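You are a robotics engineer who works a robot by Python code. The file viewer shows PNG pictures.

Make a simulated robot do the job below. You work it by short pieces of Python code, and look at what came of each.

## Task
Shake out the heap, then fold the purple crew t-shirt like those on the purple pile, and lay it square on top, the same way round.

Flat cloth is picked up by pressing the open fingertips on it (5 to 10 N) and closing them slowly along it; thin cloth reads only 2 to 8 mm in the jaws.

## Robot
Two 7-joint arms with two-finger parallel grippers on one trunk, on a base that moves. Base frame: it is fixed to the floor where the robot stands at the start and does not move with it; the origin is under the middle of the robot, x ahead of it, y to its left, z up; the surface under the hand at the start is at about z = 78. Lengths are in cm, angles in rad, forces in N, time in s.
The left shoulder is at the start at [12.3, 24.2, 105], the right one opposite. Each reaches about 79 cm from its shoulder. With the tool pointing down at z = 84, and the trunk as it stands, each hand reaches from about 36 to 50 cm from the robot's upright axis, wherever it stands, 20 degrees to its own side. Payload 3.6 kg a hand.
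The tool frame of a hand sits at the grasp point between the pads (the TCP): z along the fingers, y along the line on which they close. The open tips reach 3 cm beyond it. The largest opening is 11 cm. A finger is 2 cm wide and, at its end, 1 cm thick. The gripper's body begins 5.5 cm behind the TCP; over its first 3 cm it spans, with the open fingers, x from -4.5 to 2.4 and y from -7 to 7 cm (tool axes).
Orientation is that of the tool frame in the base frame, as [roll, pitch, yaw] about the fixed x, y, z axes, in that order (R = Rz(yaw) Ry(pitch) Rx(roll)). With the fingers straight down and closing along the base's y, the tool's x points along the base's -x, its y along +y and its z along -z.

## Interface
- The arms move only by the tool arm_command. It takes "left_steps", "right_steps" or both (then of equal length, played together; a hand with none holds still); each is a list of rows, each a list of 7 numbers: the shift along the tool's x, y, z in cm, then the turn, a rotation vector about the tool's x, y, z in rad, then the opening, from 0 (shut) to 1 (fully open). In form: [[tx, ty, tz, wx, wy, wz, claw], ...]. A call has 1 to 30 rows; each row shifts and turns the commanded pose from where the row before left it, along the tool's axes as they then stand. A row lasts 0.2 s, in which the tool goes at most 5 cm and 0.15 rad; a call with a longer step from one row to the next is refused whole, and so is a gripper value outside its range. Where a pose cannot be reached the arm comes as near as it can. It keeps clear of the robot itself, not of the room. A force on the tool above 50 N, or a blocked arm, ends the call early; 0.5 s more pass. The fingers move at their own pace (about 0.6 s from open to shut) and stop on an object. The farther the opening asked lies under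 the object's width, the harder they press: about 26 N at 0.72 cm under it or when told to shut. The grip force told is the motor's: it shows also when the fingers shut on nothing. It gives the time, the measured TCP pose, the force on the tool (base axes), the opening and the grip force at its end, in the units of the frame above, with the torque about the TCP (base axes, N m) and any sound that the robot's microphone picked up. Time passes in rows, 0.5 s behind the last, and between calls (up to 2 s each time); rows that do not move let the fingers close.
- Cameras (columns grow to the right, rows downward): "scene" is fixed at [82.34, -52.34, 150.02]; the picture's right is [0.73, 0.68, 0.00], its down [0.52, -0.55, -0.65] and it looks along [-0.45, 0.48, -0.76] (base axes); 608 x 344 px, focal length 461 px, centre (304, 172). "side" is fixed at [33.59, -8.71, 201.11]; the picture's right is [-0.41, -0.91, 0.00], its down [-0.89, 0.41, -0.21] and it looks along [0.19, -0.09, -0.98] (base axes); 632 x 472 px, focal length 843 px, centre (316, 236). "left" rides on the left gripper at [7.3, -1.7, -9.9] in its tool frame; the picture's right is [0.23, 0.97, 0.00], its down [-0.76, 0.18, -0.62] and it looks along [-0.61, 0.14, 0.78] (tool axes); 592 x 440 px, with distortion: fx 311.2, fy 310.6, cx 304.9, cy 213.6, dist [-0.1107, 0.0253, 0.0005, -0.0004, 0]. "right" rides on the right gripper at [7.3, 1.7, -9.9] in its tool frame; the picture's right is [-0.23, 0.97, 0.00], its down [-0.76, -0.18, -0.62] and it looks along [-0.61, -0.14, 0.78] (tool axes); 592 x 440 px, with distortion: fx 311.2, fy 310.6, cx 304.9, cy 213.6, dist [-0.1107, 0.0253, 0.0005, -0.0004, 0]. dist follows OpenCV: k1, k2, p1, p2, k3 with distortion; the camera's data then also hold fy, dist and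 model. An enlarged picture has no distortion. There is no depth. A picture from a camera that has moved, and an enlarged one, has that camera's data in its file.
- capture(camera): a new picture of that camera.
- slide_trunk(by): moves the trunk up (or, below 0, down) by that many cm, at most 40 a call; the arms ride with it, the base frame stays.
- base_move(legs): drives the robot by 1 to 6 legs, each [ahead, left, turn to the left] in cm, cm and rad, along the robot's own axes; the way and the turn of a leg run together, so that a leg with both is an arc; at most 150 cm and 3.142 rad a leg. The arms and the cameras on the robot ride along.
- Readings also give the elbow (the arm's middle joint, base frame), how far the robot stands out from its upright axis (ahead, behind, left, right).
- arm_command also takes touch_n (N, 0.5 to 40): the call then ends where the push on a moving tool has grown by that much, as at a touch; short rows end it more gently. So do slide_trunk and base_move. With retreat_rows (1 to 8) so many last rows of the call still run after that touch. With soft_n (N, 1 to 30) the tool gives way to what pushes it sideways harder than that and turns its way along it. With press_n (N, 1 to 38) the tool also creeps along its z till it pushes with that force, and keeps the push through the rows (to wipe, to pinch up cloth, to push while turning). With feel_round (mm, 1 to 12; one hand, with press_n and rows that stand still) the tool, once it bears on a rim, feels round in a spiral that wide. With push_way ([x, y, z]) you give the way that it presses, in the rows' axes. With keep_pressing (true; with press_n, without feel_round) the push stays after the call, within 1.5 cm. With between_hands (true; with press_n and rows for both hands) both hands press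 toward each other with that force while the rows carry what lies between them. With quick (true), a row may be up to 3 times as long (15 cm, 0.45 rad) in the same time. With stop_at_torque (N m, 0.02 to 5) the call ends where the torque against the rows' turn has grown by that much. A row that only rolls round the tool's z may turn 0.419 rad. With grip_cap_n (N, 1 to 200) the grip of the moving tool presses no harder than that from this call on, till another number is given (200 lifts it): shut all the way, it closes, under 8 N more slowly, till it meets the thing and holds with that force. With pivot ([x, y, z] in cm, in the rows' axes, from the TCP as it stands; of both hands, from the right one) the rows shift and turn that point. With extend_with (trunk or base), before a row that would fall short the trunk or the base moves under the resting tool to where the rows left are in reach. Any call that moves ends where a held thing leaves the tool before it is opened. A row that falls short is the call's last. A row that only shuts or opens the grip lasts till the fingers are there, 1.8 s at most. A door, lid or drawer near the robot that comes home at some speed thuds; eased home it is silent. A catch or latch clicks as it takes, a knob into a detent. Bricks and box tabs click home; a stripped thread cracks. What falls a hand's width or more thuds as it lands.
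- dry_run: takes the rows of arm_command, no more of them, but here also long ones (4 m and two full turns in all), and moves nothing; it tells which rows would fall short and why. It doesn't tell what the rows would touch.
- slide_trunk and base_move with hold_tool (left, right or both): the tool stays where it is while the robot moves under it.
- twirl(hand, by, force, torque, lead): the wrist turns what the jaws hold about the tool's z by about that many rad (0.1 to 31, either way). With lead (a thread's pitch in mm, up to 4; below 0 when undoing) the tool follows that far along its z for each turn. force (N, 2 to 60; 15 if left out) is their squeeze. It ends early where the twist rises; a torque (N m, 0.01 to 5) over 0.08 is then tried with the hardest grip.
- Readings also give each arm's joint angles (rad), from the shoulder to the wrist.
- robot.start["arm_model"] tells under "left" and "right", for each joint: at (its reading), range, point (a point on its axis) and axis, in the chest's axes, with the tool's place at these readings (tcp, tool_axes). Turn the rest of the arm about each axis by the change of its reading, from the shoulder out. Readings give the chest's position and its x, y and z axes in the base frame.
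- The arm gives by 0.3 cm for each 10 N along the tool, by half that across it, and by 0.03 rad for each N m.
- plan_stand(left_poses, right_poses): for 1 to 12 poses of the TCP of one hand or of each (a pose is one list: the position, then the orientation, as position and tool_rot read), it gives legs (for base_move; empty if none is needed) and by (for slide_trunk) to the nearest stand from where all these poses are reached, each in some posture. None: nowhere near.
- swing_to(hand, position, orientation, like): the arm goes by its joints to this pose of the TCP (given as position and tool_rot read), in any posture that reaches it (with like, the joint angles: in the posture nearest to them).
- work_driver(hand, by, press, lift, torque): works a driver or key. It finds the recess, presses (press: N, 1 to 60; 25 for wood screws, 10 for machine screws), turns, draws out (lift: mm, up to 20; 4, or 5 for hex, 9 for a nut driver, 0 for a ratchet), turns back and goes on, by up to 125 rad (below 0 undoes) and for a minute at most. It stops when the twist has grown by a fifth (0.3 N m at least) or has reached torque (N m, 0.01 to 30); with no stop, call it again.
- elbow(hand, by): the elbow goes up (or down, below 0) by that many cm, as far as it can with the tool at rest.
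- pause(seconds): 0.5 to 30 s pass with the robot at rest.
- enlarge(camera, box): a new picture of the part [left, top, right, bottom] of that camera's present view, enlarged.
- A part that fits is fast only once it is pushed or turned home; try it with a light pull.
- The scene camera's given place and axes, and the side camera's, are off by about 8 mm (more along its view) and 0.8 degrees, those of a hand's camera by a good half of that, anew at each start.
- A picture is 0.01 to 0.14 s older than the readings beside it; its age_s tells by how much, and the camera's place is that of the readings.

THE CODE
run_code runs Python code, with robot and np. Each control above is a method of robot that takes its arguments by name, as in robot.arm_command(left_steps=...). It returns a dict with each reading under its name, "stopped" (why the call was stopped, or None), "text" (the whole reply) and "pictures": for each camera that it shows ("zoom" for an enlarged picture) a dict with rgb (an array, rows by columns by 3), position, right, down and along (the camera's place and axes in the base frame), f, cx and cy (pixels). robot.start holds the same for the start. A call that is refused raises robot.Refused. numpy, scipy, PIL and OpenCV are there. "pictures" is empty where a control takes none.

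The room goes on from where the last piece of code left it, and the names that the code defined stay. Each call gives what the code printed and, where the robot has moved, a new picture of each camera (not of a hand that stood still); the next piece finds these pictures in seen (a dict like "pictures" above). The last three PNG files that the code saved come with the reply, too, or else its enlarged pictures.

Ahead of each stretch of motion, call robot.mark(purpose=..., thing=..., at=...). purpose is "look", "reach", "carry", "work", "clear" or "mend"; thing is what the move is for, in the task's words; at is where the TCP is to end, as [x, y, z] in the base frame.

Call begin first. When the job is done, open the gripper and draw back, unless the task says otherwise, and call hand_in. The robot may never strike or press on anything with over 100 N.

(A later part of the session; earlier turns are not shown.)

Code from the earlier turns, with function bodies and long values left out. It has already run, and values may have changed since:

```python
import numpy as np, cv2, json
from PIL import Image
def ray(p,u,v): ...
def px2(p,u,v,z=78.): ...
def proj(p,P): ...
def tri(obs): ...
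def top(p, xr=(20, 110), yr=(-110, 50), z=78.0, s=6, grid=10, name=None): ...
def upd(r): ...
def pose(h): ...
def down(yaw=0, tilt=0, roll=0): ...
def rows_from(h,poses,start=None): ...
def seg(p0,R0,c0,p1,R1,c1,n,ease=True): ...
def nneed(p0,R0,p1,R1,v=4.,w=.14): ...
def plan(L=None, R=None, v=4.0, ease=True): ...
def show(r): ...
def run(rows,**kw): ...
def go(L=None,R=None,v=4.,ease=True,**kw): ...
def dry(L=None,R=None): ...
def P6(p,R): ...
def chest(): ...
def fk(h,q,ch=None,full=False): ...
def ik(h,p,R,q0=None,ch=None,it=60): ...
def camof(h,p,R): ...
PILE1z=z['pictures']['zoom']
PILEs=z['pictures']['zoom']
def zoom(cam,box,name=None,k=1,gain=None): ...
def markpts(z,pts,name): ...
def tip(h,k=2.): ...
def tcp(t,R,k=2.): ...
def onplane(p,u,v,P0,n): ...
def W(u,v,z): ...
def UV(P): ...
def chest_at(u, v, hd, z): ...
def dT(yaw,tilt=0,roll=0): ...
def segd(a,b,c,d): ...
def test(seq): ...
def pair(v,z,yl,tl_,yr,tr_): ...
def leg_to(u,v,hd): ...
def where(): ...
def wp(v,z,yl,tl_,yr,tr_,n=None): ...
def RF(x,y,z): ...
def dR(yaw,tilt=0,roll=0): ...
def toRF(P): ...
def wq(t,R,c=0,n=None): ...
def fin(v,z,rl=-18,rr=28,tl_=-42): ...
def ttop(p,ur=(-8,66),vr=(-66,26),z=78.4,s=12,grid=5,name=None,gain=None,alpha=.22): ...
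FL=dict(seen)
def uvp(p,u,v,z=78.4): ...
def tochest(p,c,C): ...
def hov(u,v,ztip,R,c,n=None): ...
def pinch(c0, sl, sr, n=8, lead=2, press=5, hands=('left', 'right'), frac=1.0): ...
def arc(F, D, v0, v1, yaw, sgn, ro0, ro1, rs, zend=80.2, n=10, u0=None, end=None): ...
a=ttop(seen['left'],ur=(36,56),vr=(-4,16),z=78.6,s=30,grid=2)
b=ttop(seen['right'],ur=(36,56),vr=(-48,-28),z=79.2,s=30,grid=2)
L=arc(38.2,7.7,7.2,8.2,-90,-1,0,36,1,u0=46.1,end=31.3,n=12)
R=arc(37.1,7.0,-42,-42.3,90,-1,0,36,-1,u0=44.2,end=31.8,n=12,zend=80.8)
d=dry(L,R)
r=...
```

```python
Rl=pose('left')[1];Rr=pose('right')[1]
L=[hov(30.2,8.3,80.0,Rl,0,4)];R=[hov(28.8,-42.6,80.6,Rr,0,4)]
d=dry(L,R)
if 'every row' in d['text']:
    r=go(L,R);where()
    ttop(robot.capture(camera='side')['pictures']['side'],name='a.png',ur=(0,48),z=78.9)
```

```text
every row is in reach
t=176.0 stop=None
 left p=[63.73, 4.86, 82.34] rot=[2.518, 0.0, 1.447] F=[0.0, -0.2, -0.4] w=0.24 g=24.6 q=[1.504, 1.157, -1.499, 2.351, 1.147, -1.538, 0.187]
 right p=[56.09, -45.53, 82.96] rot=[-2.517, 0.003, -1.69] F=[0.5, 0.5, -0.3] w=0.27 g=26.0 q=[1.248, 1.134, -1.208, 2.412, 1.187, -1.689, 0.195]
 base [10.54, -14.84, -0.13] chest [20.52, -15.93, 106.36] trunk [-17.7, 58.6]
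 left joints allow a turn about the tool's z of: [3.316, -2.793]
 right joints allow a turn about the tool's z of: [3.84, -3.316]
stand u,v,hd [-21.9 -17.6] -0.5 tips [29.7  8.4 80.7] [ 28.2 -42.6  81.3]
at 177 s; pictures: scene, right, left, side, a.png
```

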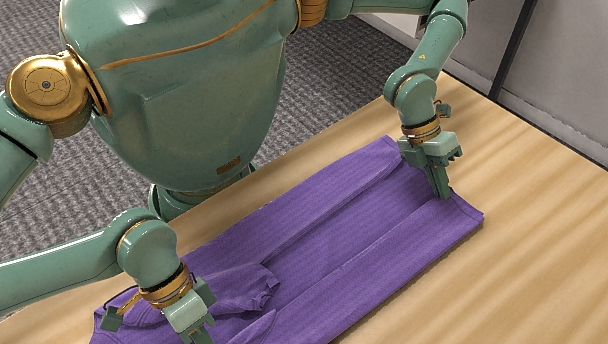

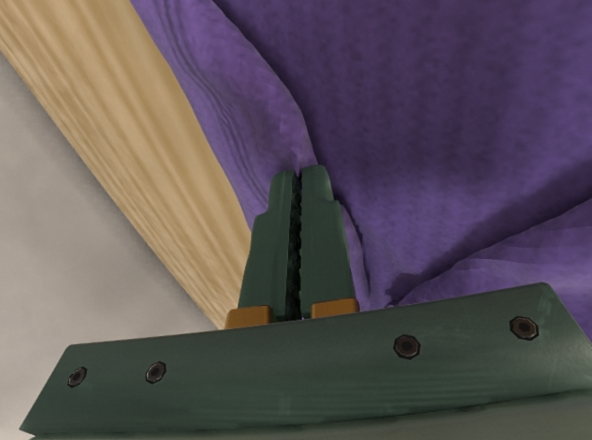

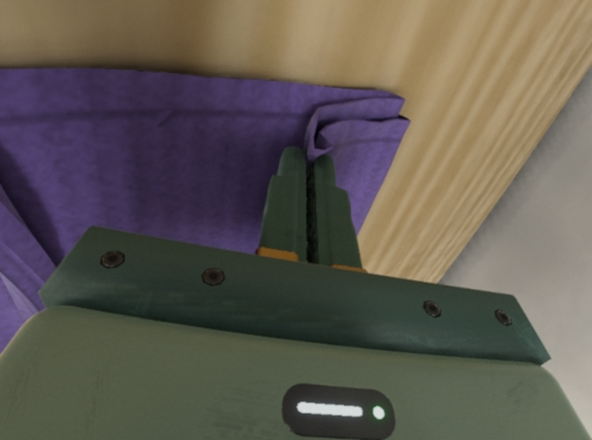

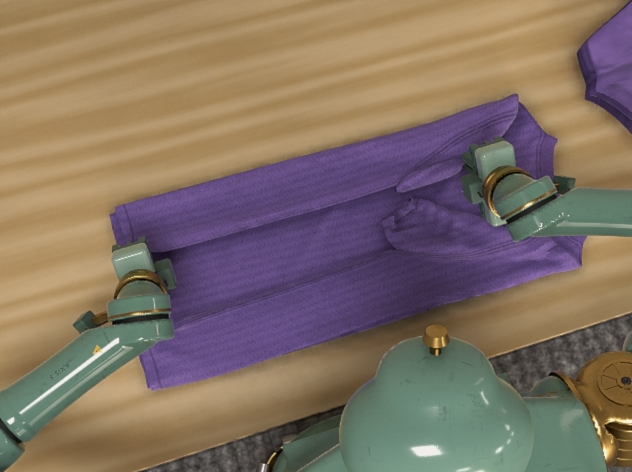

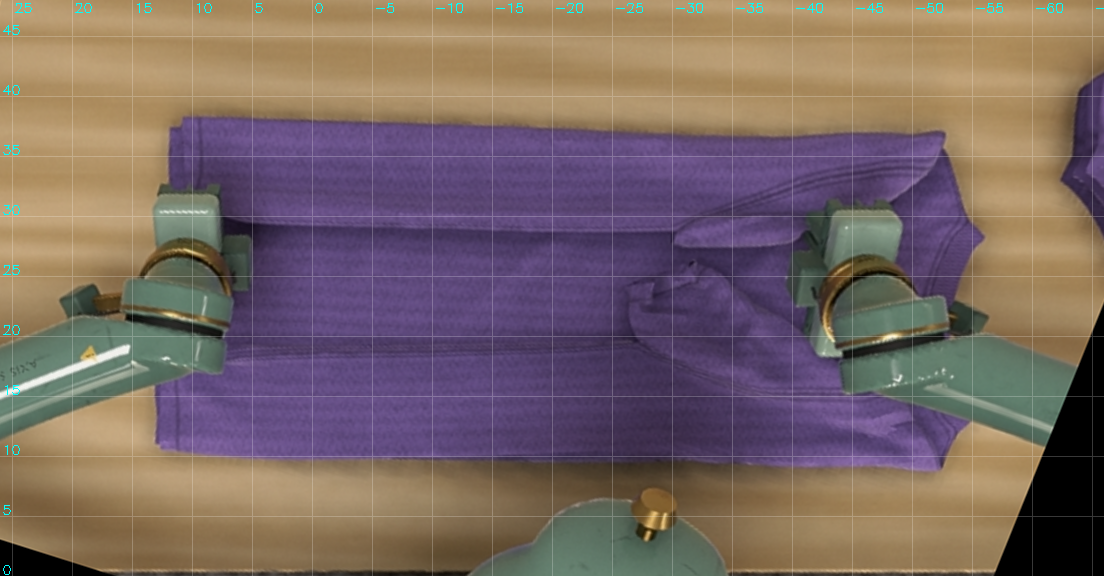

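```python
L=[hov(30.0,8.3,80.3,Rl,.22,2),hov(26.5,8.3,84.5,dT(-90,0,22),.22,3),hov(36,20,94,dT(-20),.42)]
R=[hov(28.6,-42.6,80.9,Rr,.22,2),hov(25.5,-42.6,85.5,dT(90,0,-20),.22,3),hov(14,-22,98,dT(20),.42)]
d=dry(L,R)
if 'every row' in d['text']:
    robot.mark(purpose='clear',thing='far side of the t-shirt',at=list(map(float,L[-1][0])))
    r=go(L,R);where()
    ttop(robot.capture(camera='side')['pictures']['side'],name='a.png',ur=(0,48),z=78.9)
```

```text
every row is in reach
t=180.8 stop=None
 left p=[72.45, 15.54, 97.07] rot=[3.14, 0.002, 2.674] F=[-0.2, 0.3, -0.3] w=4.51 g=0.1 q=[2.108, 0.97, -1.614, 1.454, 2.454, -2.176, 0.908]
 right p=[45.59, -23.38, 100.92] rot=[-3.136, 0.003, -2.918] F=[0.3, -0.2, 0.1] w=4.72 g=0.1 q=[2.347, 0.384, -1.527, 2.136, 2.658, -1.841, 1.986]
 base [10.54, -14.84, -0.13] chest [20.56, -15.93, 106.27] trunk [-17.7, 58.6]
 left joints allow a turn about the tool's z of: [4.363, -2.443]
 right joints allow a turn about the tool's z of: [1.571, -5.411]
stand u,v,hd [-21.9 -17.6] -0.5 tips [35.9 20.  95.1] [ 13.9 -21.9  98.9]
at 181 s; pictures: scene, right, left, side, a.png
```

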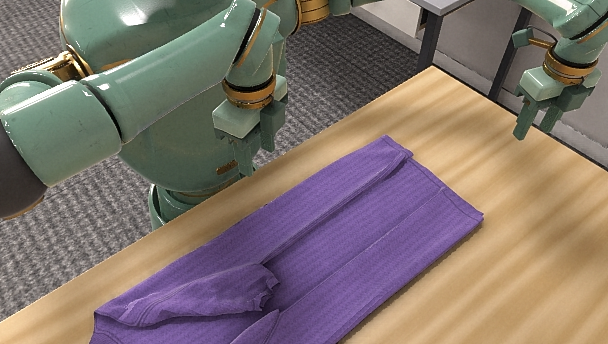

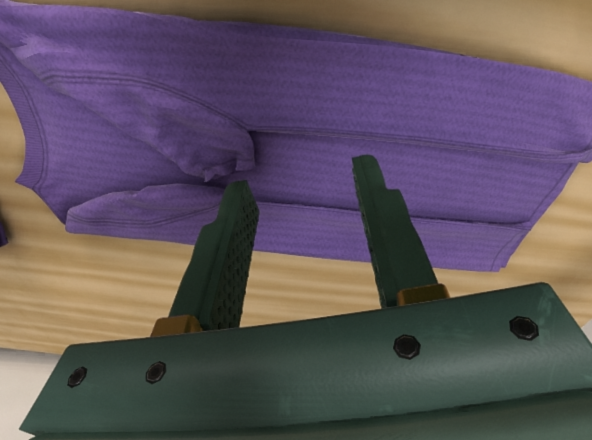

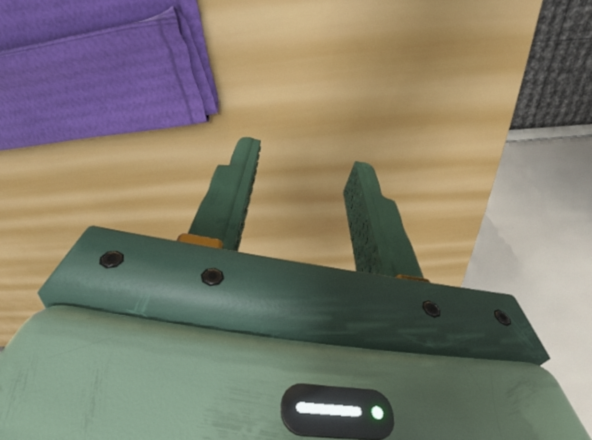

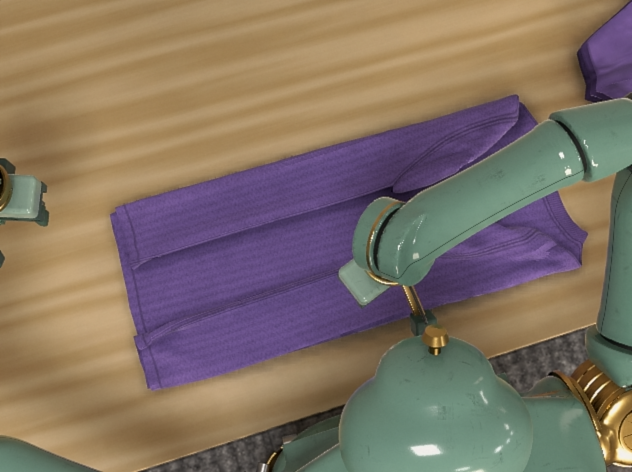

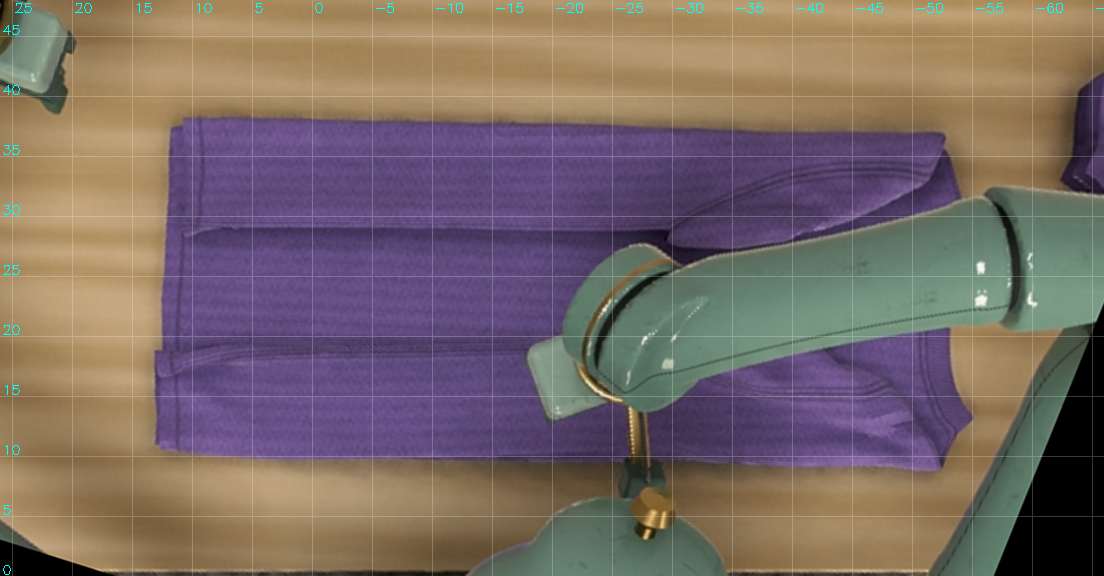

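```python
def pr2(uc_,v,z,ro=0,hw_=10.5,tl_=0,yaw=0):
    a=np.radians(yaw);e=np.array([np.cos(a),np.sin(a)])
    return (W(uc_+hw_*e[0],v+hw_*e[1],z),dT(yaw,tl_,ro)),(W(uc_-hw_*e[0],v-hw_*e[1],z),dT(yaw,0,ro))
for s1,s2 in[((-25,2,-15,106.3),(-25,-28,-15,106.3)),((-25,4,-20,106.3),(-25,-28,-20,106.3))]:
    test([(s1,*pr2(24.3,12,79.2)),(s1,*pr2(24,-5,97,0)),(s2,*pr2(23.3,-36,97,10)),(s2,*pr2(22.8,-48,82,28)),(s2,*pr2(22.8,-50,79.5,0)),(s2,*pr2(22.8,-38,118,0,tl_=10))]);print()
s3=(-22,-82,-15,106.3)
test([(s3,*pr2(42,-104,120,-20,tl_=25,yaw=24)),(s3,*pr2(35,-88,101,-20,tl_=15,yaw=24)),(s3,*pr2(28.5,-74.3,85,-30,yaw=24))])
```

```text
(-25, 2, -15, 106.3)  | l [ 1.9  0.8 -1.8  1.7  2.1 -1.7  1.7] e=0.0 0.00 | r [ 1.7 -0.4 -1.7  1.4  2.  -1.8  2.1] e=1.3 0.04 gap 19
(-25, 2, -15, 106.3)  | l [ 2.2  0.3 -1.7  1.3  2.5 -2.   1.9] e=0.0 0.00 | r [ 2.1  0.1 -1.4  1.9  2.6 -2.   2.2] e=0.0 0.00 gap 19
(-25, -28, -15, 106.3)  | l [ 2.2  0.2 -1.8  1.2  2.7 -2.1  2. ] e=0.0 0.00 | r [ 2.   0.3 -1.3  2.   2.5 -1.9  2.1] e=0.0 0.00 gap 19
(-25, -28, -15, 106.3)  | l [ 1.8 -0.4 -1.8  0.5  2.3 -2.2  1.9] e=3.2 0.12 | r [ 1.3  0.8 -1.1  2.2  2.1 -1.7  1.5] e=0.0 0.00 gap 18
(-25, -28, -15, 106.3)  | l [ 1.8 -0.2 -1.6  0.7  2.1 -1.8  1.7] e=0.0 0.00 | r [ 1.6  0.6 -1.4  2.2  2.  -2.1  2. ] e=0.0 0.00 gap 18
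(-25, -28, -15, 106.3)  | l [ 2.4  0.  -1.4  0.8  2.8 -2.7  2.2] e=0.2 0.02 | r [ 2.7  0.4 -1.5  1.6  2.8 -1.9  1.8] e=4.9 0.32 gap 17

(-25, 4, -20, 106.3)  | l [ 1.9  0.9 -1.8  1.8  2.  -1.7  1.7] e=0.0 0.00 | r [ 1.7 -0.4 -1.6  1.4  2.  -1.8  2.1] e=2.4 0.07 gap 19
(-25, 4, -20, 106.3)  | l [ 2.2  0.4 -1.7  1.4  2.5 -2.   2. ] e=0.0 0.00 | r [ 2.1  0.1 -1.4  1.8  2.6 -2.1  2.1] e=0.0 0.00 gap 20
(-25, -28, -20, 106.3)  | l [ 2.3  0.3 -1.8  1.3  2.7 -2.1  2. ] e=0.0 0.00 | r [ 2.   0.1 -1.3  1.9  2.5 -2.   2.1] e=0.0 0.00 gap 20
(-25, -28, -20, 106.3)  | l [ 1.8 -0.4 -1.6  0.4  2.2 -2.4  2. ] e=1.2 0.05 | r [ 1.3  0.7 -1.1  2.1  2.1 -1.8  1.5] e=0.0 0.00 gap 17
(-25, -28, -20, 106.3)  | l [ 1.7 -0.  -1.4  0.9  2.  -1.9  1.9] e=0.0 0.00 | r [ 1.6  0.5 -1.4  2.1  2.  -2.1  1.9] e=0.0 0.00 gap 19
(-25, -28, -20, 106.3)  | l [ 2.4  0.2 -1.4  1.   2.8 -2.6  2.3] e=1.1 0.06 | r [ 2.7  0.2 -1.5  1.6  2.8 -1.9  1.8] e=3.0 0.26 gap 18

(-22, -82, -15, 106.3)  | l [ 2.4 -0.3 -1.   0.1  1.5 -1.8  1.7] e=4.1 0.12 | r [ 2.6  0.1 -1.9  0.8  2.8 -2.4  0.9] e=1.2 0.06 gap 12
(-22, -82, -15, 106.3)  | l [ 2.1 -0.1  0.1  0.1  0.8 -2.3  1.7] e=7.1 0.33 | r [ 2.5 -0.1 -1.8  1.5  2.7 -1.9  1.4] e=0.0 0.00 gap 12
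(-22, -82, -15, 106.3)  | l [ 1.8  0.3  0.5  0.1  1.  -2.4  1.2] e=11.9 0.54 | r [ 1.9 -0.4 -1.6  1.5  2.3 -2.4  2.1] e=2.1 0.13 gap 18
at 181 s; pictures: none, as the robot has not moved
```

```python
s1,s2=(-24,7,-10,106.3),(-24,-31,-10,106.3)
test([(s1,*pr2(24.3,12,79.2)),(s1,*pr2(24,0,92,5,tl_=5)),(s2,*pr2(23.3,-38,92,5,tl_=5)),(s2,*pr2(22.8,-49,82,20,tl_=15)),(s2,*pr2(22.8,-52,79.5,0))])
robot.mark(purpose='reach',thing='hem of the t-shirt',at=list(map(float,W(34.6,12,87))))
r=upd(robot.base_move(legs=[leg_to(-24,7,-10)]));show(r);where()
L=[hov(34.6,11.8,84,dT(0),.5)];R=[hov(14.0,13,84,dT(0),.5)]
d=dry(L,R)
if 'every row' in d['text']:
    r=go(L,R,v=5);where()
```

```text
(-24, 7, -10, 106.3)  | l [ 1.9  0.5 -1.8  1.6  2.1 -1.7  1.7] e=0.0 0.00 | r [ 1.9 -0.2 -1.8  1.7  2.1 -1.6  2.2] e=0.0 0.00 gap 19
(-24, 7, -10, 106.3)  | l [ 2.1  0.1 -1.7  1.3  2.4 -1.9  1.9] e=0.0 0.00 | r [ 2.2  0.3 -1.6  2.1  2.4 -1.6  2.1] e=0.0 0.00 gap 18
(-24, -31, -10, 106.3)  | l [ 2.1  0.2 -1.7  1.3  2.4 -1.9  1.9] e=0.0 0.00 | r [ 2.2  0.3 -1.6  2.1  2.3 -1.6  2.1] e=0.0 0.00 gap 18
(-24, -31, -10, 106.3)  | l [ 1.8 -0.4 -1.6  0.8  1.9 -2.2  2. ] e=0.6 0.03 | r [ 1.7  0.9 -1.6  2.3  2.  -1.4  1.7] e=0.0 0.00 gap 14
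(-24, -31, -10, 106.3)  | l [ 1.7 -0.4 -1.6  0.5  2.1 -1.8  1.6] e=0.1 0.00 | r [ 1.9  0.7 -1.8  2.3  2.  -1.7  1.9] e=0.0 0.00 gap 17
t=183.2 stop=None
 left p=[77.34, 29.63, 97.03] rot=[3.14, 0.002, 2.508] F=[-0.1, 0.1, -0.2] w=4.51 g=0.0 q=[2.107, 0.97, -1.614, 1.454, 2.454, -2.176, 0.908]
 right p=[44.46, -4.31, 100.87] rot=[-3.136, 0.002, -3.084] F=[0.2, 0.1, 0.3] w=4.72 g=0.0 q=[2.346, 0.384, -1.527, 2.136, 2.656, -1.843, 1.984]
 base [11.45, 10.08, -0.286] chest [20.95, 7.2, 106.27] trunk [-17.6, 58.7]
stand u,v,hd [-24.    7.2] -9.4 tips [39.  34.6 95. ] [10.5 -3.1 98.9]
every row is in reach
t=185.2 stop=None
 left p=[70.15, 7.55, 86.98] rot=[3.136, -0.002, 3.022] F=[0.1, 0.3, -0.4] w=5.43 g=0.0 q=[1.998, 0.529, -1.756, 1.588, 2.236, -1.759, 1.751]
 right p=[49.83, 11.21, 87.0] rot=[3.14, 0.002, 3.027] F=[0.4, 0.0, 0.3] w=5.43 g=0.0 q=[2.086, -0.175, -1.73, 1.716, 2.244, -1.606, 2.155]
 base [11.45, 10.08, -0.286] chest [21.04, 7.16, 106.09] trunk [-17.6, 58.7]
 left joints allow a turn about the tool's z of: [5.236, -1.745]
 right joints allow a turn about the tool's z of: [1.396, -5.76]
stand u,v,hd [-24.    7.2] -9.4 tips [34.6 11.8 85. ] [14. 13. 85.]
at 185 s; pictures: scene, right, left, side
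```

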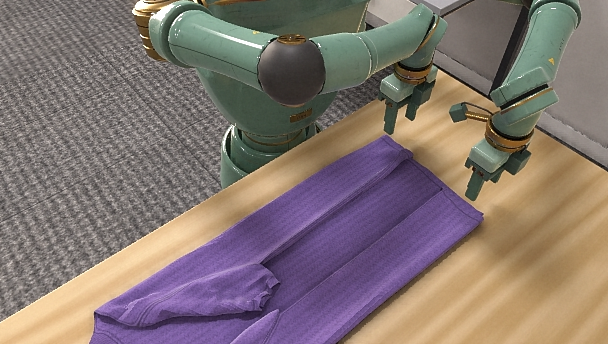

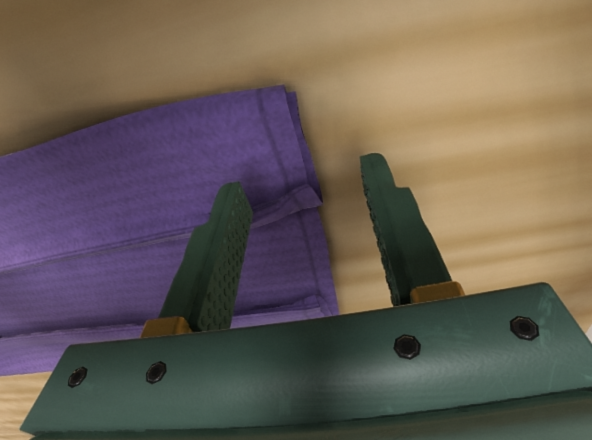

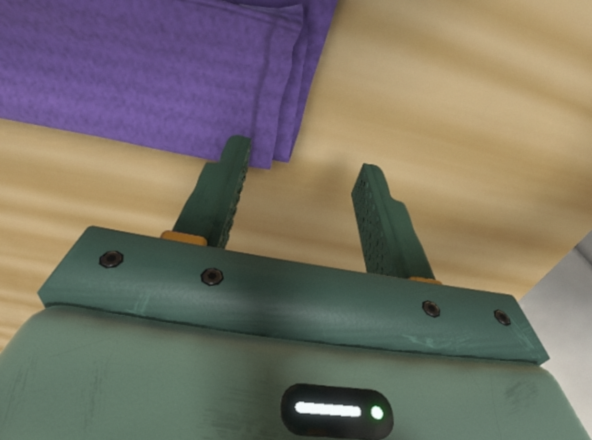

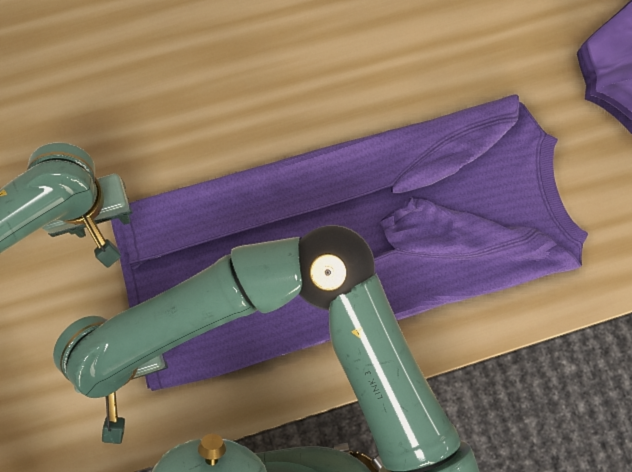

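```python
STR=dict(seen)
a=ttop(seen['left'],ur=(24,44),vr=(0,20),z=78.7,s=30,grid=2)
b=ttop(seen['right'],ur=(4,24),vr=(0,20),z=78.7,s=30,grid=2)
Image.fromarray(np.hstack([a,b])).save('a.png')
ttop(seen['side'],name='b.png',ur=(0,48),vr=(-70,-10),z=78.7,s=18)
# pile: bottom shirt's far neck tip and far shoulder corner in several views
print([np.round(UV(px2(PILEs,473,335,z)),1) for z in(78.5,79.5)],[np.round(UV(px2(PILE1z,410,73.5,z)),1) for z in(78.5,79.5)])
print([np.round(UV(px2(PILEs,511,305,z)),1) for z in(81,82,83)],[np.round(UV(px2(PILE1z,411,101.5,z)),1) for z in(81,82,83)])
zz=FL['right'];Image.fromarray(cv2.resize(zz['rgb'][0:130,0:130],None,fx=6,fy=6,interpolation=cv2.INTER_CUBIC)).save('c.png')
```

```text
[array([ 33. , -62.5,  78.5]), array([ 32.8, -62.1,  79.5])] [array([ 32.3, -64.2,  78.5]), array([ 31.9, -63.9,  79.5])]
[array([ 33.2, -63.6,  81. ]), array([ 32.9, -63.1,  82. ]), array([ 32.6, -62.7,  83. ])] [array([ 32.6, -65. ,  81. ]), array([ 32.2, -64.7,  82. ]), array([ 31.7, -64.4,  83. ])]
at 185 s; pictures: a.png, b.png, c.png
```

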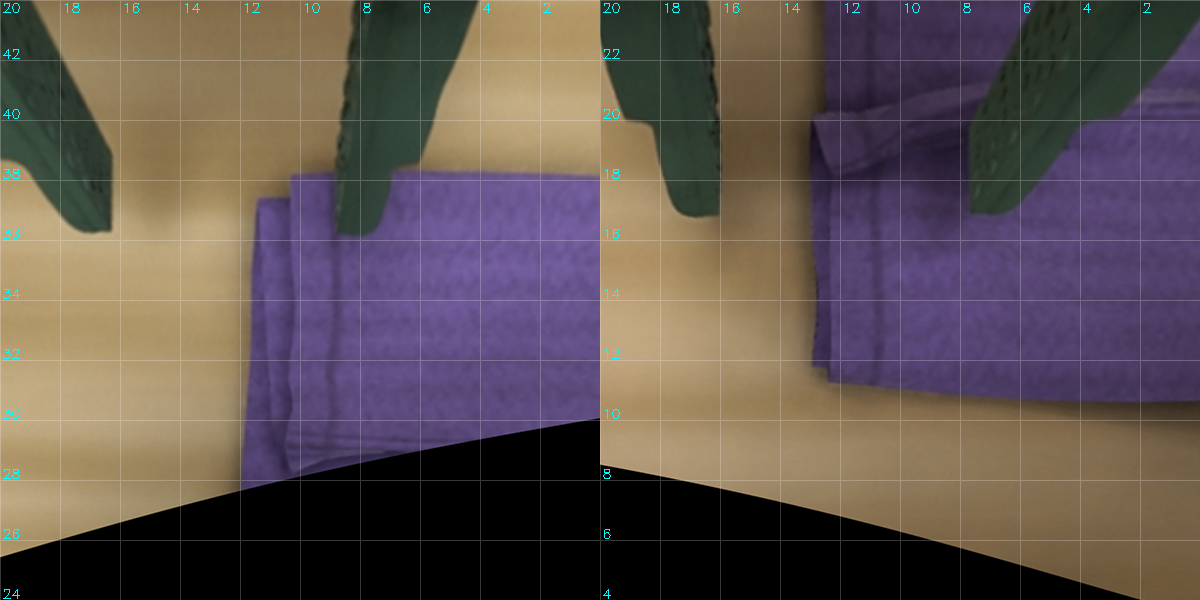

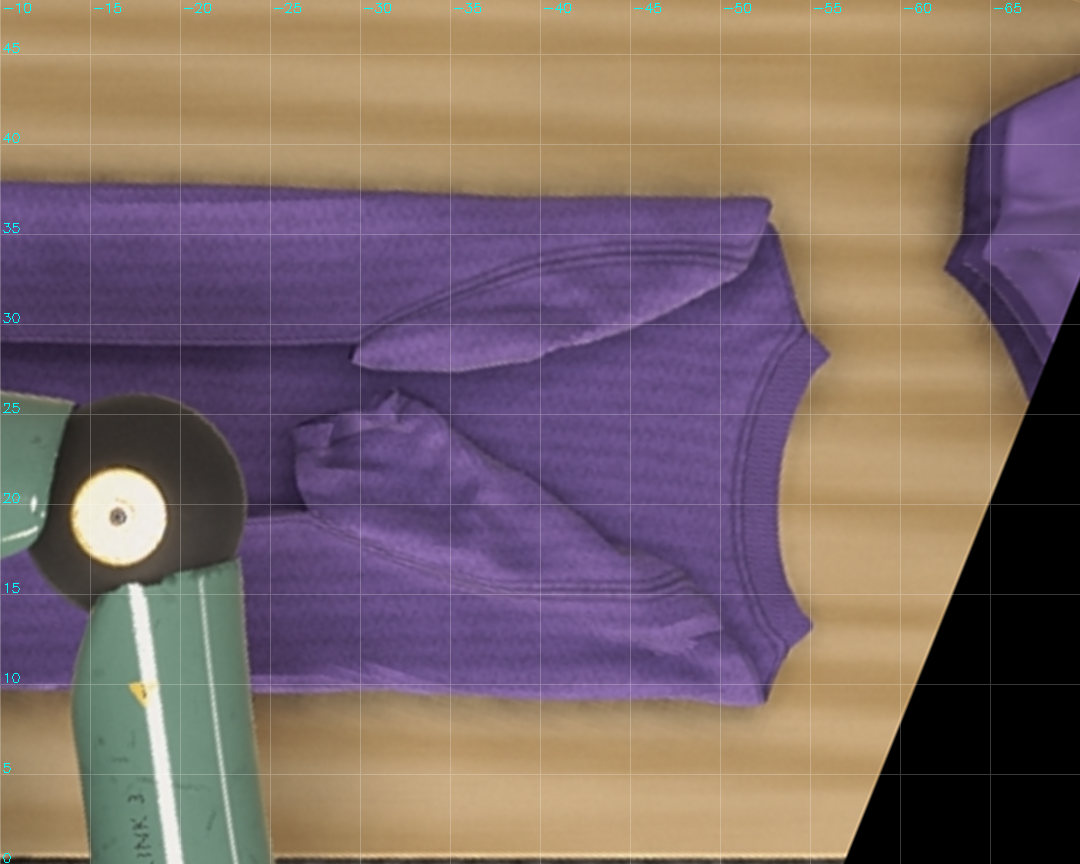

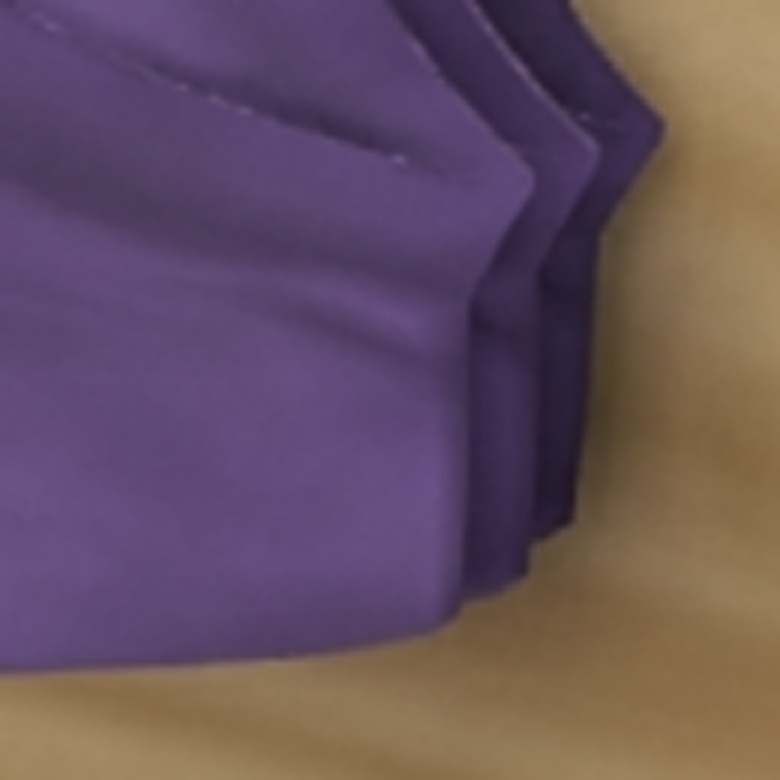

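```python
L=[hov(34.4,10.95,79.0,dT(0),.5,4)];R=[hov(14.3,12.65,79.0,dT(0),.5,4)]
r=go(L,R)
if not r['stopped']:
    r=pinch(.5,-1,-1,lead=6,n=8,press=6);where()
```

```text
t=186.5 stop=None
 left p=[69.9, 6.66, 81.97] rot=[-3.14, 0.004, 3.019] F=[-0.3, 0.4, -0.1] w=5.43 g=0.0 q=[1.888, 0.503, -1.766, 1.569, 2.098, -1.663, 1.73]
 right p=[50.14, 10.76, 82.03] rot=[-3.142, 0.002, 3.018] F=[0.4, -0.1, 0.1] w=5.43 g=0.1 q=[1.962, -0.178, -1.803, 1.7, 2.103, -1.56, 2.154]
 base [11.45, 10.08, -0.286] chest [20.94, 7.2, 106.29] trunk [-17.6, 58.7]
 left joints allow a turn about the tool's z of: [5.236, -1.745]
 right joints allow a turn about the tool's z of: [1.222, -5.76]
t=189.8 stop=None
 left p=[69.61, 4.24, 81.39] rot=[-3.135, 0.003, 3.021] F=[0.0, 2.1, 6.2] w=0.73 g=5.0 q=[1.869, 0.433, -1.763, 1.513, 2.089, -1.649, 1.74]
 right p=[49.79, 8.36, 81.4] rot=[3.138, -0.001, 3.014] F=[0.6, 1.7, 6.0] w=0.54 g=2.8 q=[1.957, -0.103, -1.822, 1.778, 2.068, -1.536, 2.15]
 base [11.45, 10.08, -0.286] chest [20.89, 7.23, 106.27] trunk [-17.6, 58.7]
 left joints allow a turn about the tool's z of: [5.236, -1.745]
 right joints allow a turn about the tool's z of: [1.396, -5.76]
stand u,v,hd [-24.    7.2] -9.4 tips [34.4  8.5 79.4] [14.3 10.2 79.4]
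at 190 s; pictures: scene, right, left, side
```

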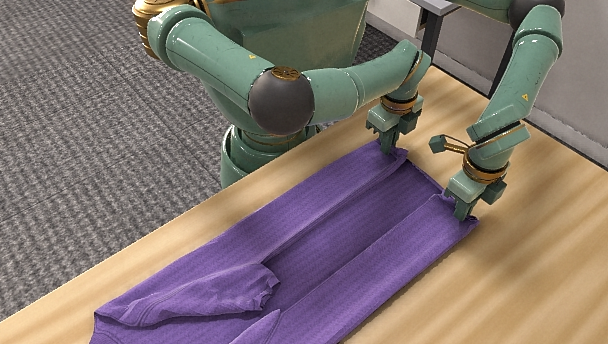

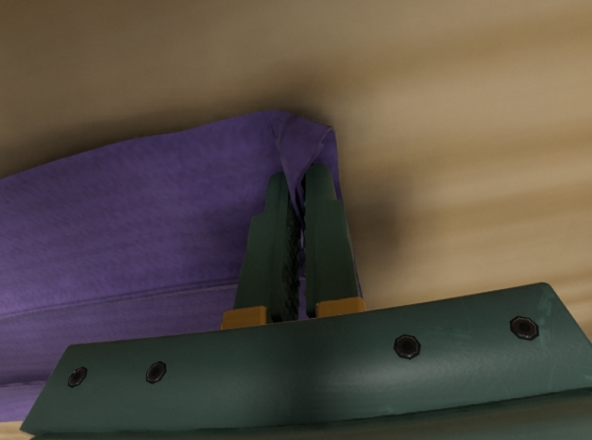

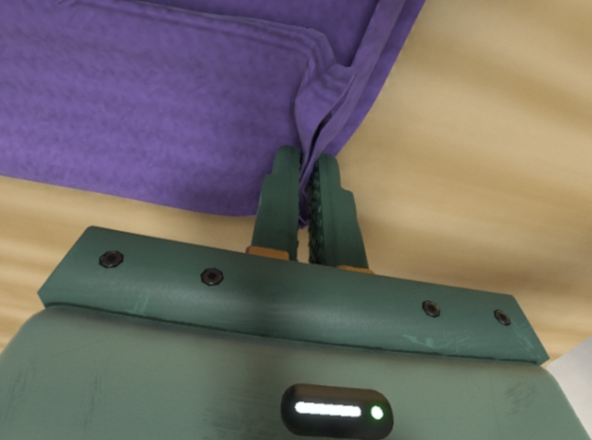

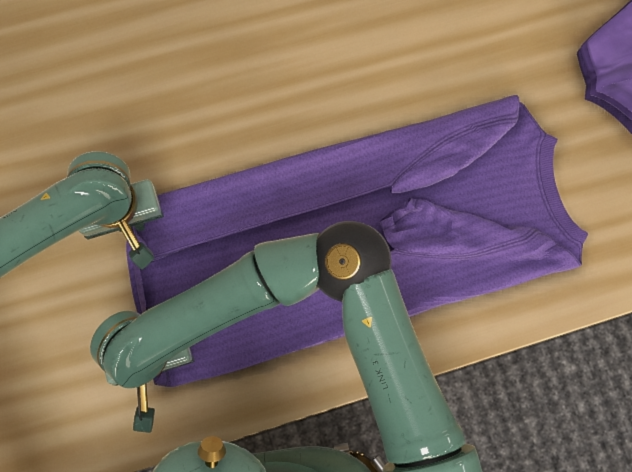

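```python
r=upd(robot.pause(seconds=.5));show(r)
A=zoom('left',[230,0,440,250],'a.png',1.5,2.5)
B=zoom('right',[220,90,400,320],'b.png',1.5,2.5)
Cc=zoom('scene',[360,125,500,245],'c.png',1.8,2.5)
```

```text
t=190.3 stop=None
 left p=[69.6, 4.21, 81.39] rot=[-3.133, 0.005, 3.021] F=[0.3, 1.8, 5.6] w=0.73 g=5.0 q=[1.869, 0.431, -1.763, 1.513, 2.089, -1.649, 1.74]
 right p=[49.79, 8.35, 81.4] rot=[3.138, -0.001, 3.014] F=[0.3, 1.8, 5.7] w=0.54 g=3.1 q=[1.957, -0.103, -1.822, 1.778, 2.07, -1.536, 2.15]
 base [11.45, 10.08, -0.286] chest [20.89, 7.23, 106.27] trunk [-17.6, 58.7]
at 190 s; pictures: scene, side, a.png, b.png, c.png
```

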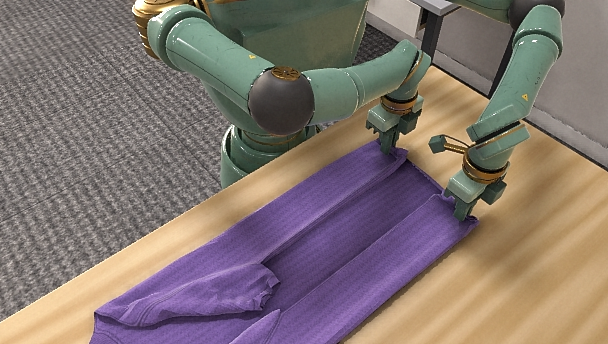

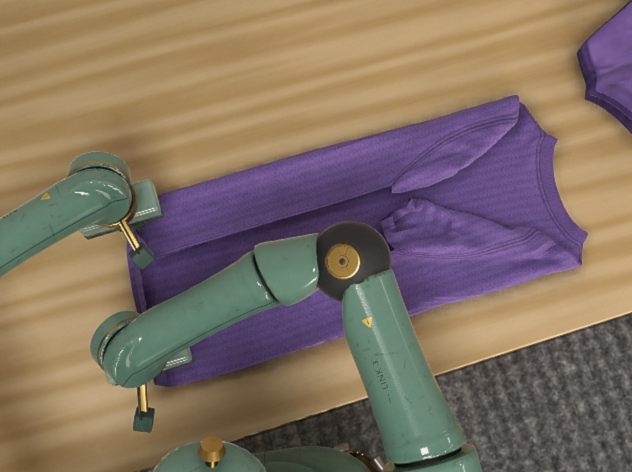

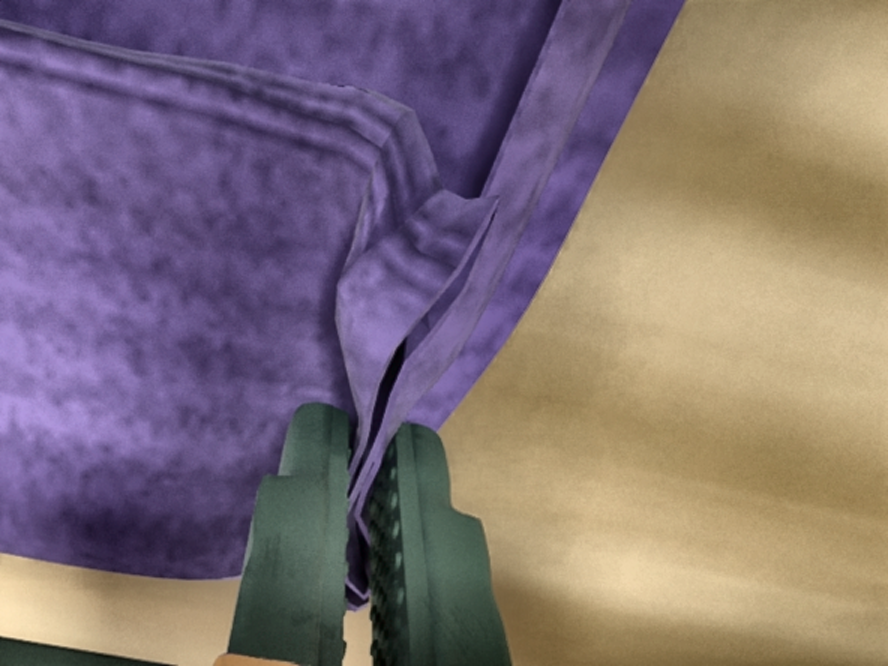

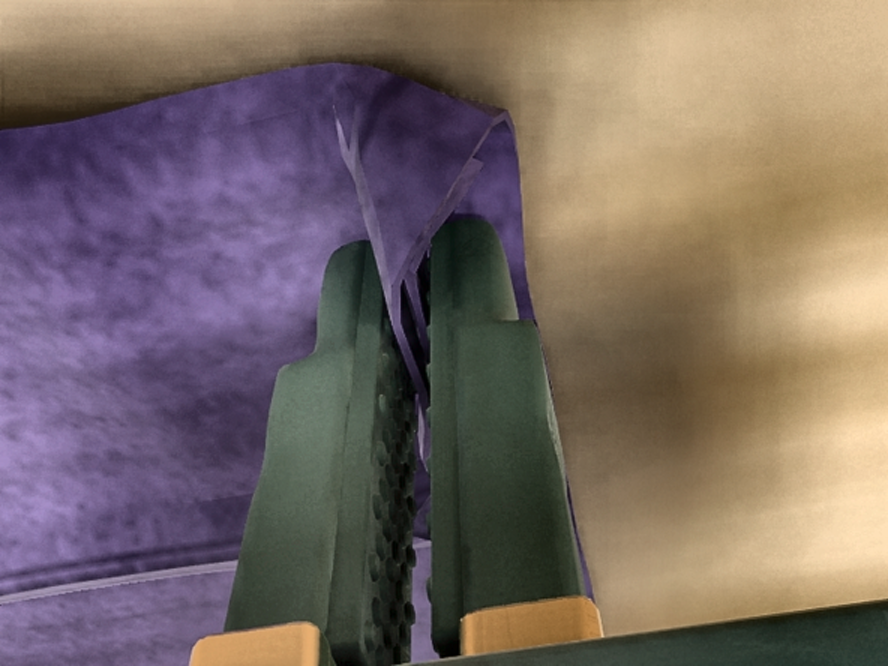

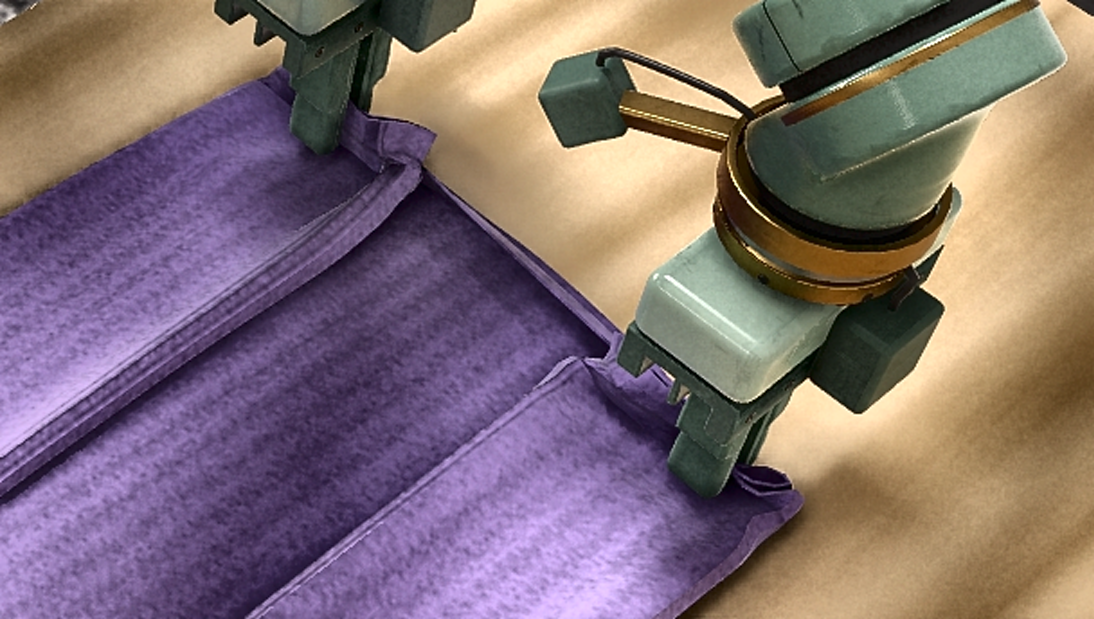

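```python
r=run(dict(left_steps=[[0,0,0,0,0,0,0]]*2,right_steps=[[0,0,0,0,0,0,0]]*2));print(r['text'])
```

```text
t=190.8 stop=None
 left p=[69.6, 4.21, 81.39] rot=[-3.133, 0.005, 3.021] F=[0.2, 2.0, 5.7] w=0.73 g=4.5 q=[1.869, 0.431, -1.763, 1.513, 2.089, -1.649, 1.74]
 right p=[49.79, 8.35, 81.4] rot=[3.138, -0.001, 3.014] F=[0.4, 1.9, 6.0] w=0.54 g=3.4 q=[1.957, -0.103, -1.822, 1.778, 2.07, -1.536, 2.15]
 base [11.45, 10.08, -0.286] chest [20.89, 7.23, 106.27] trunk [-17.6, 58.7]
 left joints allow a turn about the tool's z of: [5.236, -1.745]
 right joints allow a turn about the tool's z of: [1.396, -5.76]
clock: 190.8
left_position: [69.6, 4.21, 81.39]
left_tool_rot: [-3.133, 0.005, 3.021]
left_ft_force: [0.2, 2.0, 5.7]
left_mean force: [0.17, 1.94, 5.78]
left_moment: [-0.02, -0.02, -0.01]
left_gripper_width: 0.73
left_grip_force: 4.5
left_joint angles: [1.869, 0.431, -1.763, 1.513, 2.089, -1.649, 1.74]
left_elbow: [60.89, 31.49, 105.6]
right_position: [49.79, 8.35, 81.4]
right_tool_rot: [3.138, -0.001, 3.014]
right_ft_force: [0.4, 1.9, 6.0]
right_mean force: [0.47, 1.9, 5.94]
right_moment: [0.0, 0.01, -0.01]
right_gripper_width: 0.54
right_grip_force: 3.4
right_joint angles: [1.957, -0.103, -1.822, 1.778, 2.07, -1.536, 2.15]
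right_elbow: [46.99, -19.51, 108.1]
left joints allow a turn about the tool's z of: [5.236, -1.745]
right joints allow a turn about the tool's z of: [1.396, -5.76]
trunk travel left (down, up): [-17.6, 58.7]
robot x, y, heading: [11.45, 10.08, -0.286]
stands out: [63.0, 31.0, 42.0, 30.0]
chest position: [20.89, 7.23, 106.27]
chest axes: [[0.9205, -0.2724, -0.28], [0.2837, 0.9589, -0.0003], [0.2686, -0.0792, 0.96]]
at 191 s; pictures: scene, side
```

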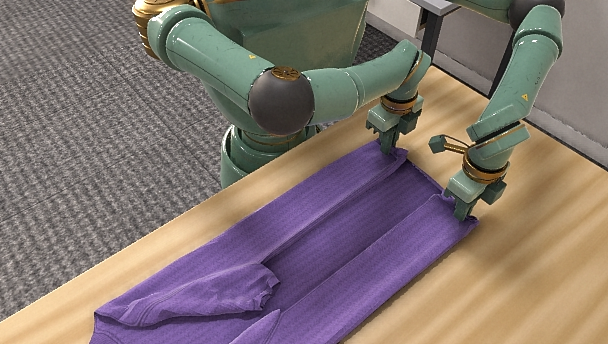

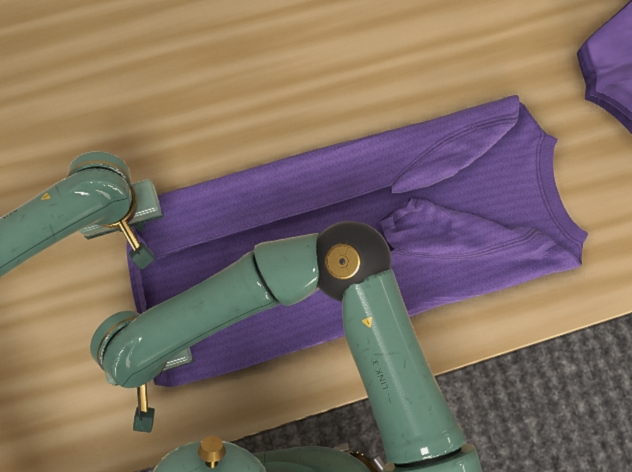

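```python
rows=[[0,0,-.1,0,0,0,.125],[0,0,0,0,0,0,0],[0,0,0,0,0,0,0]]
r=run(dict(left_steps=rows,right_steps=rows))
```

```text
t=192.0 stop=None
 left p=[69.57, 4.07, 81.41] rot=[-3.133, 0.003, 3.016] F=[0.9, 0.2, 3.6] w=0.35 g=25.9 q=[1.869, 0.429, -1.761, 1.513, 2.091, -1.649, 1.738]
 right p=[49.79, 8.29, 81.4] rot=[3.138, -0.001, 3.016] F=[0.4, -0.6, 3.8] w=0.35 g=25.6 q=[1.958, -0.101, -1.822, 1.78, 2.07, -1.536, 2.15]
 base [11.45, 10.08, -0.286] chest [20.92, 7.19, 106.26] trunk [-17.6, 58.7]
 left joints allow a turn about the tool's z of: [5.236, -1.745]
 right joints allow a turn about the tool's z of: [1.396, -5.76]
at 192 s; pictures: scene, left, side
```

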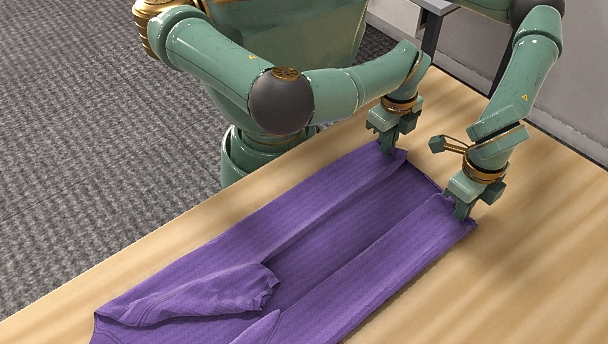

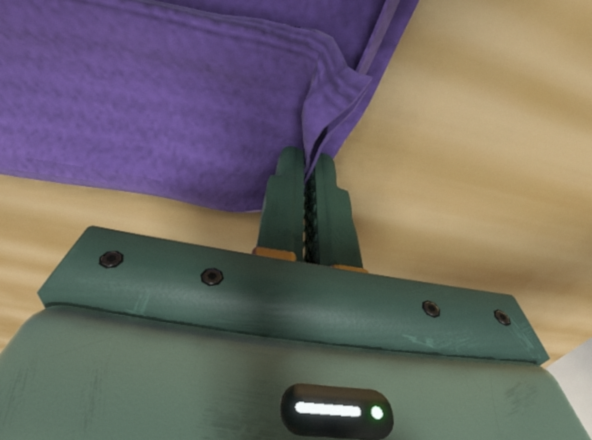

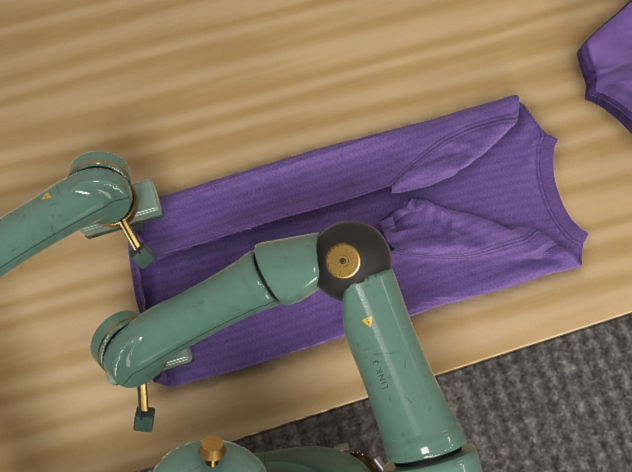

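```python
robot.mark(purpose='work',thing='fold the hem up to the shoulders',at=list(map(float,W(33.2,-46.6,84))))
L=[hov(34.5,7.2,82,dT(0),0,2),hov(34.4,-1.5,92.5,dT(0,8,5),0,5)];R=[hov(14.1,8.9,82,dT(0),0,2),hov(13.9,-0.8,92.5,dT(0,0,5),0,5)]
d=dry(L,R)
if 'every row' in d['text']:
    r=go(L,R,ease=False);where()
    if not r['stopped'] and min(r['left_gripper_width'],r['right_gripper_width'])>.15:
        r=upd(robot.base_move(legs=[leg_to(-24.3,-11,-9.4)]));show(r);where()
```

```text
every row is in reach
t=194.1 stop=None
 left p=[68.02, -5.82, 95.27] rot=[3.049, 0.138, 3.009] F=[-0.2, 0.4, -0.5] w=0.35 g=26.4 q=[2.164, 0.077, -1.763, 1.255, 2.37, -1.904, 1.918]
 right p=[48.11, -2.66, 95.41] rot=[3.063, 0.0, 3.016] F=[0.5, 0.2, 0.2] w=0.35 g=25.9 q=[2.225, 0.349, -1.63, 2.086, 2.41, -1.655, 2.044]
 base [11.46, 10.09, -0.286] chest [20.98, 7.2, 106.26] trunk [-17.6, 58.7]
 left joints allow a turn about the tool's z of: [5.411, -1.571]
 right joints allow a turn about the tool's z of: [1.745, -5.934]
stand u,v,hd [-24.    7.2] -9.4 tips [34.4 -1.5 93.3] [13.9 -0.8 93.4]
t=196.3 stop=None
 left p=[65.38, -23.91, 95.25] rot=[3.049, 0.138, 3.007] F=[-0.2, 0.2, -0.6] w=0.35 g=25.7 q=[2.164, 0.077, -1.763, 1.257, 2.37, -1.904, 1.918]
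 right p=[45.54, -20.75, 95.43] rot=[3.056, -0.002, 3.014] F=[0.6, -0.1, 0.1] w=0.35 g=26.3 q=[2.222, 0.353, -1.628, 2.086, 2.409, -1.653, 2.04]
 base [8.63, -7.51, -0.288] chest [18.4, -10.81, 106.26] trunk [-17.6, 58.7]
stand u,v,hd [-24.7 -10.6] -9.5 tips [ 33.9 -19.8  93.3] [ 13.6 -19.1  93.4]
at 197 s; pictures: scene, right, left, side
```

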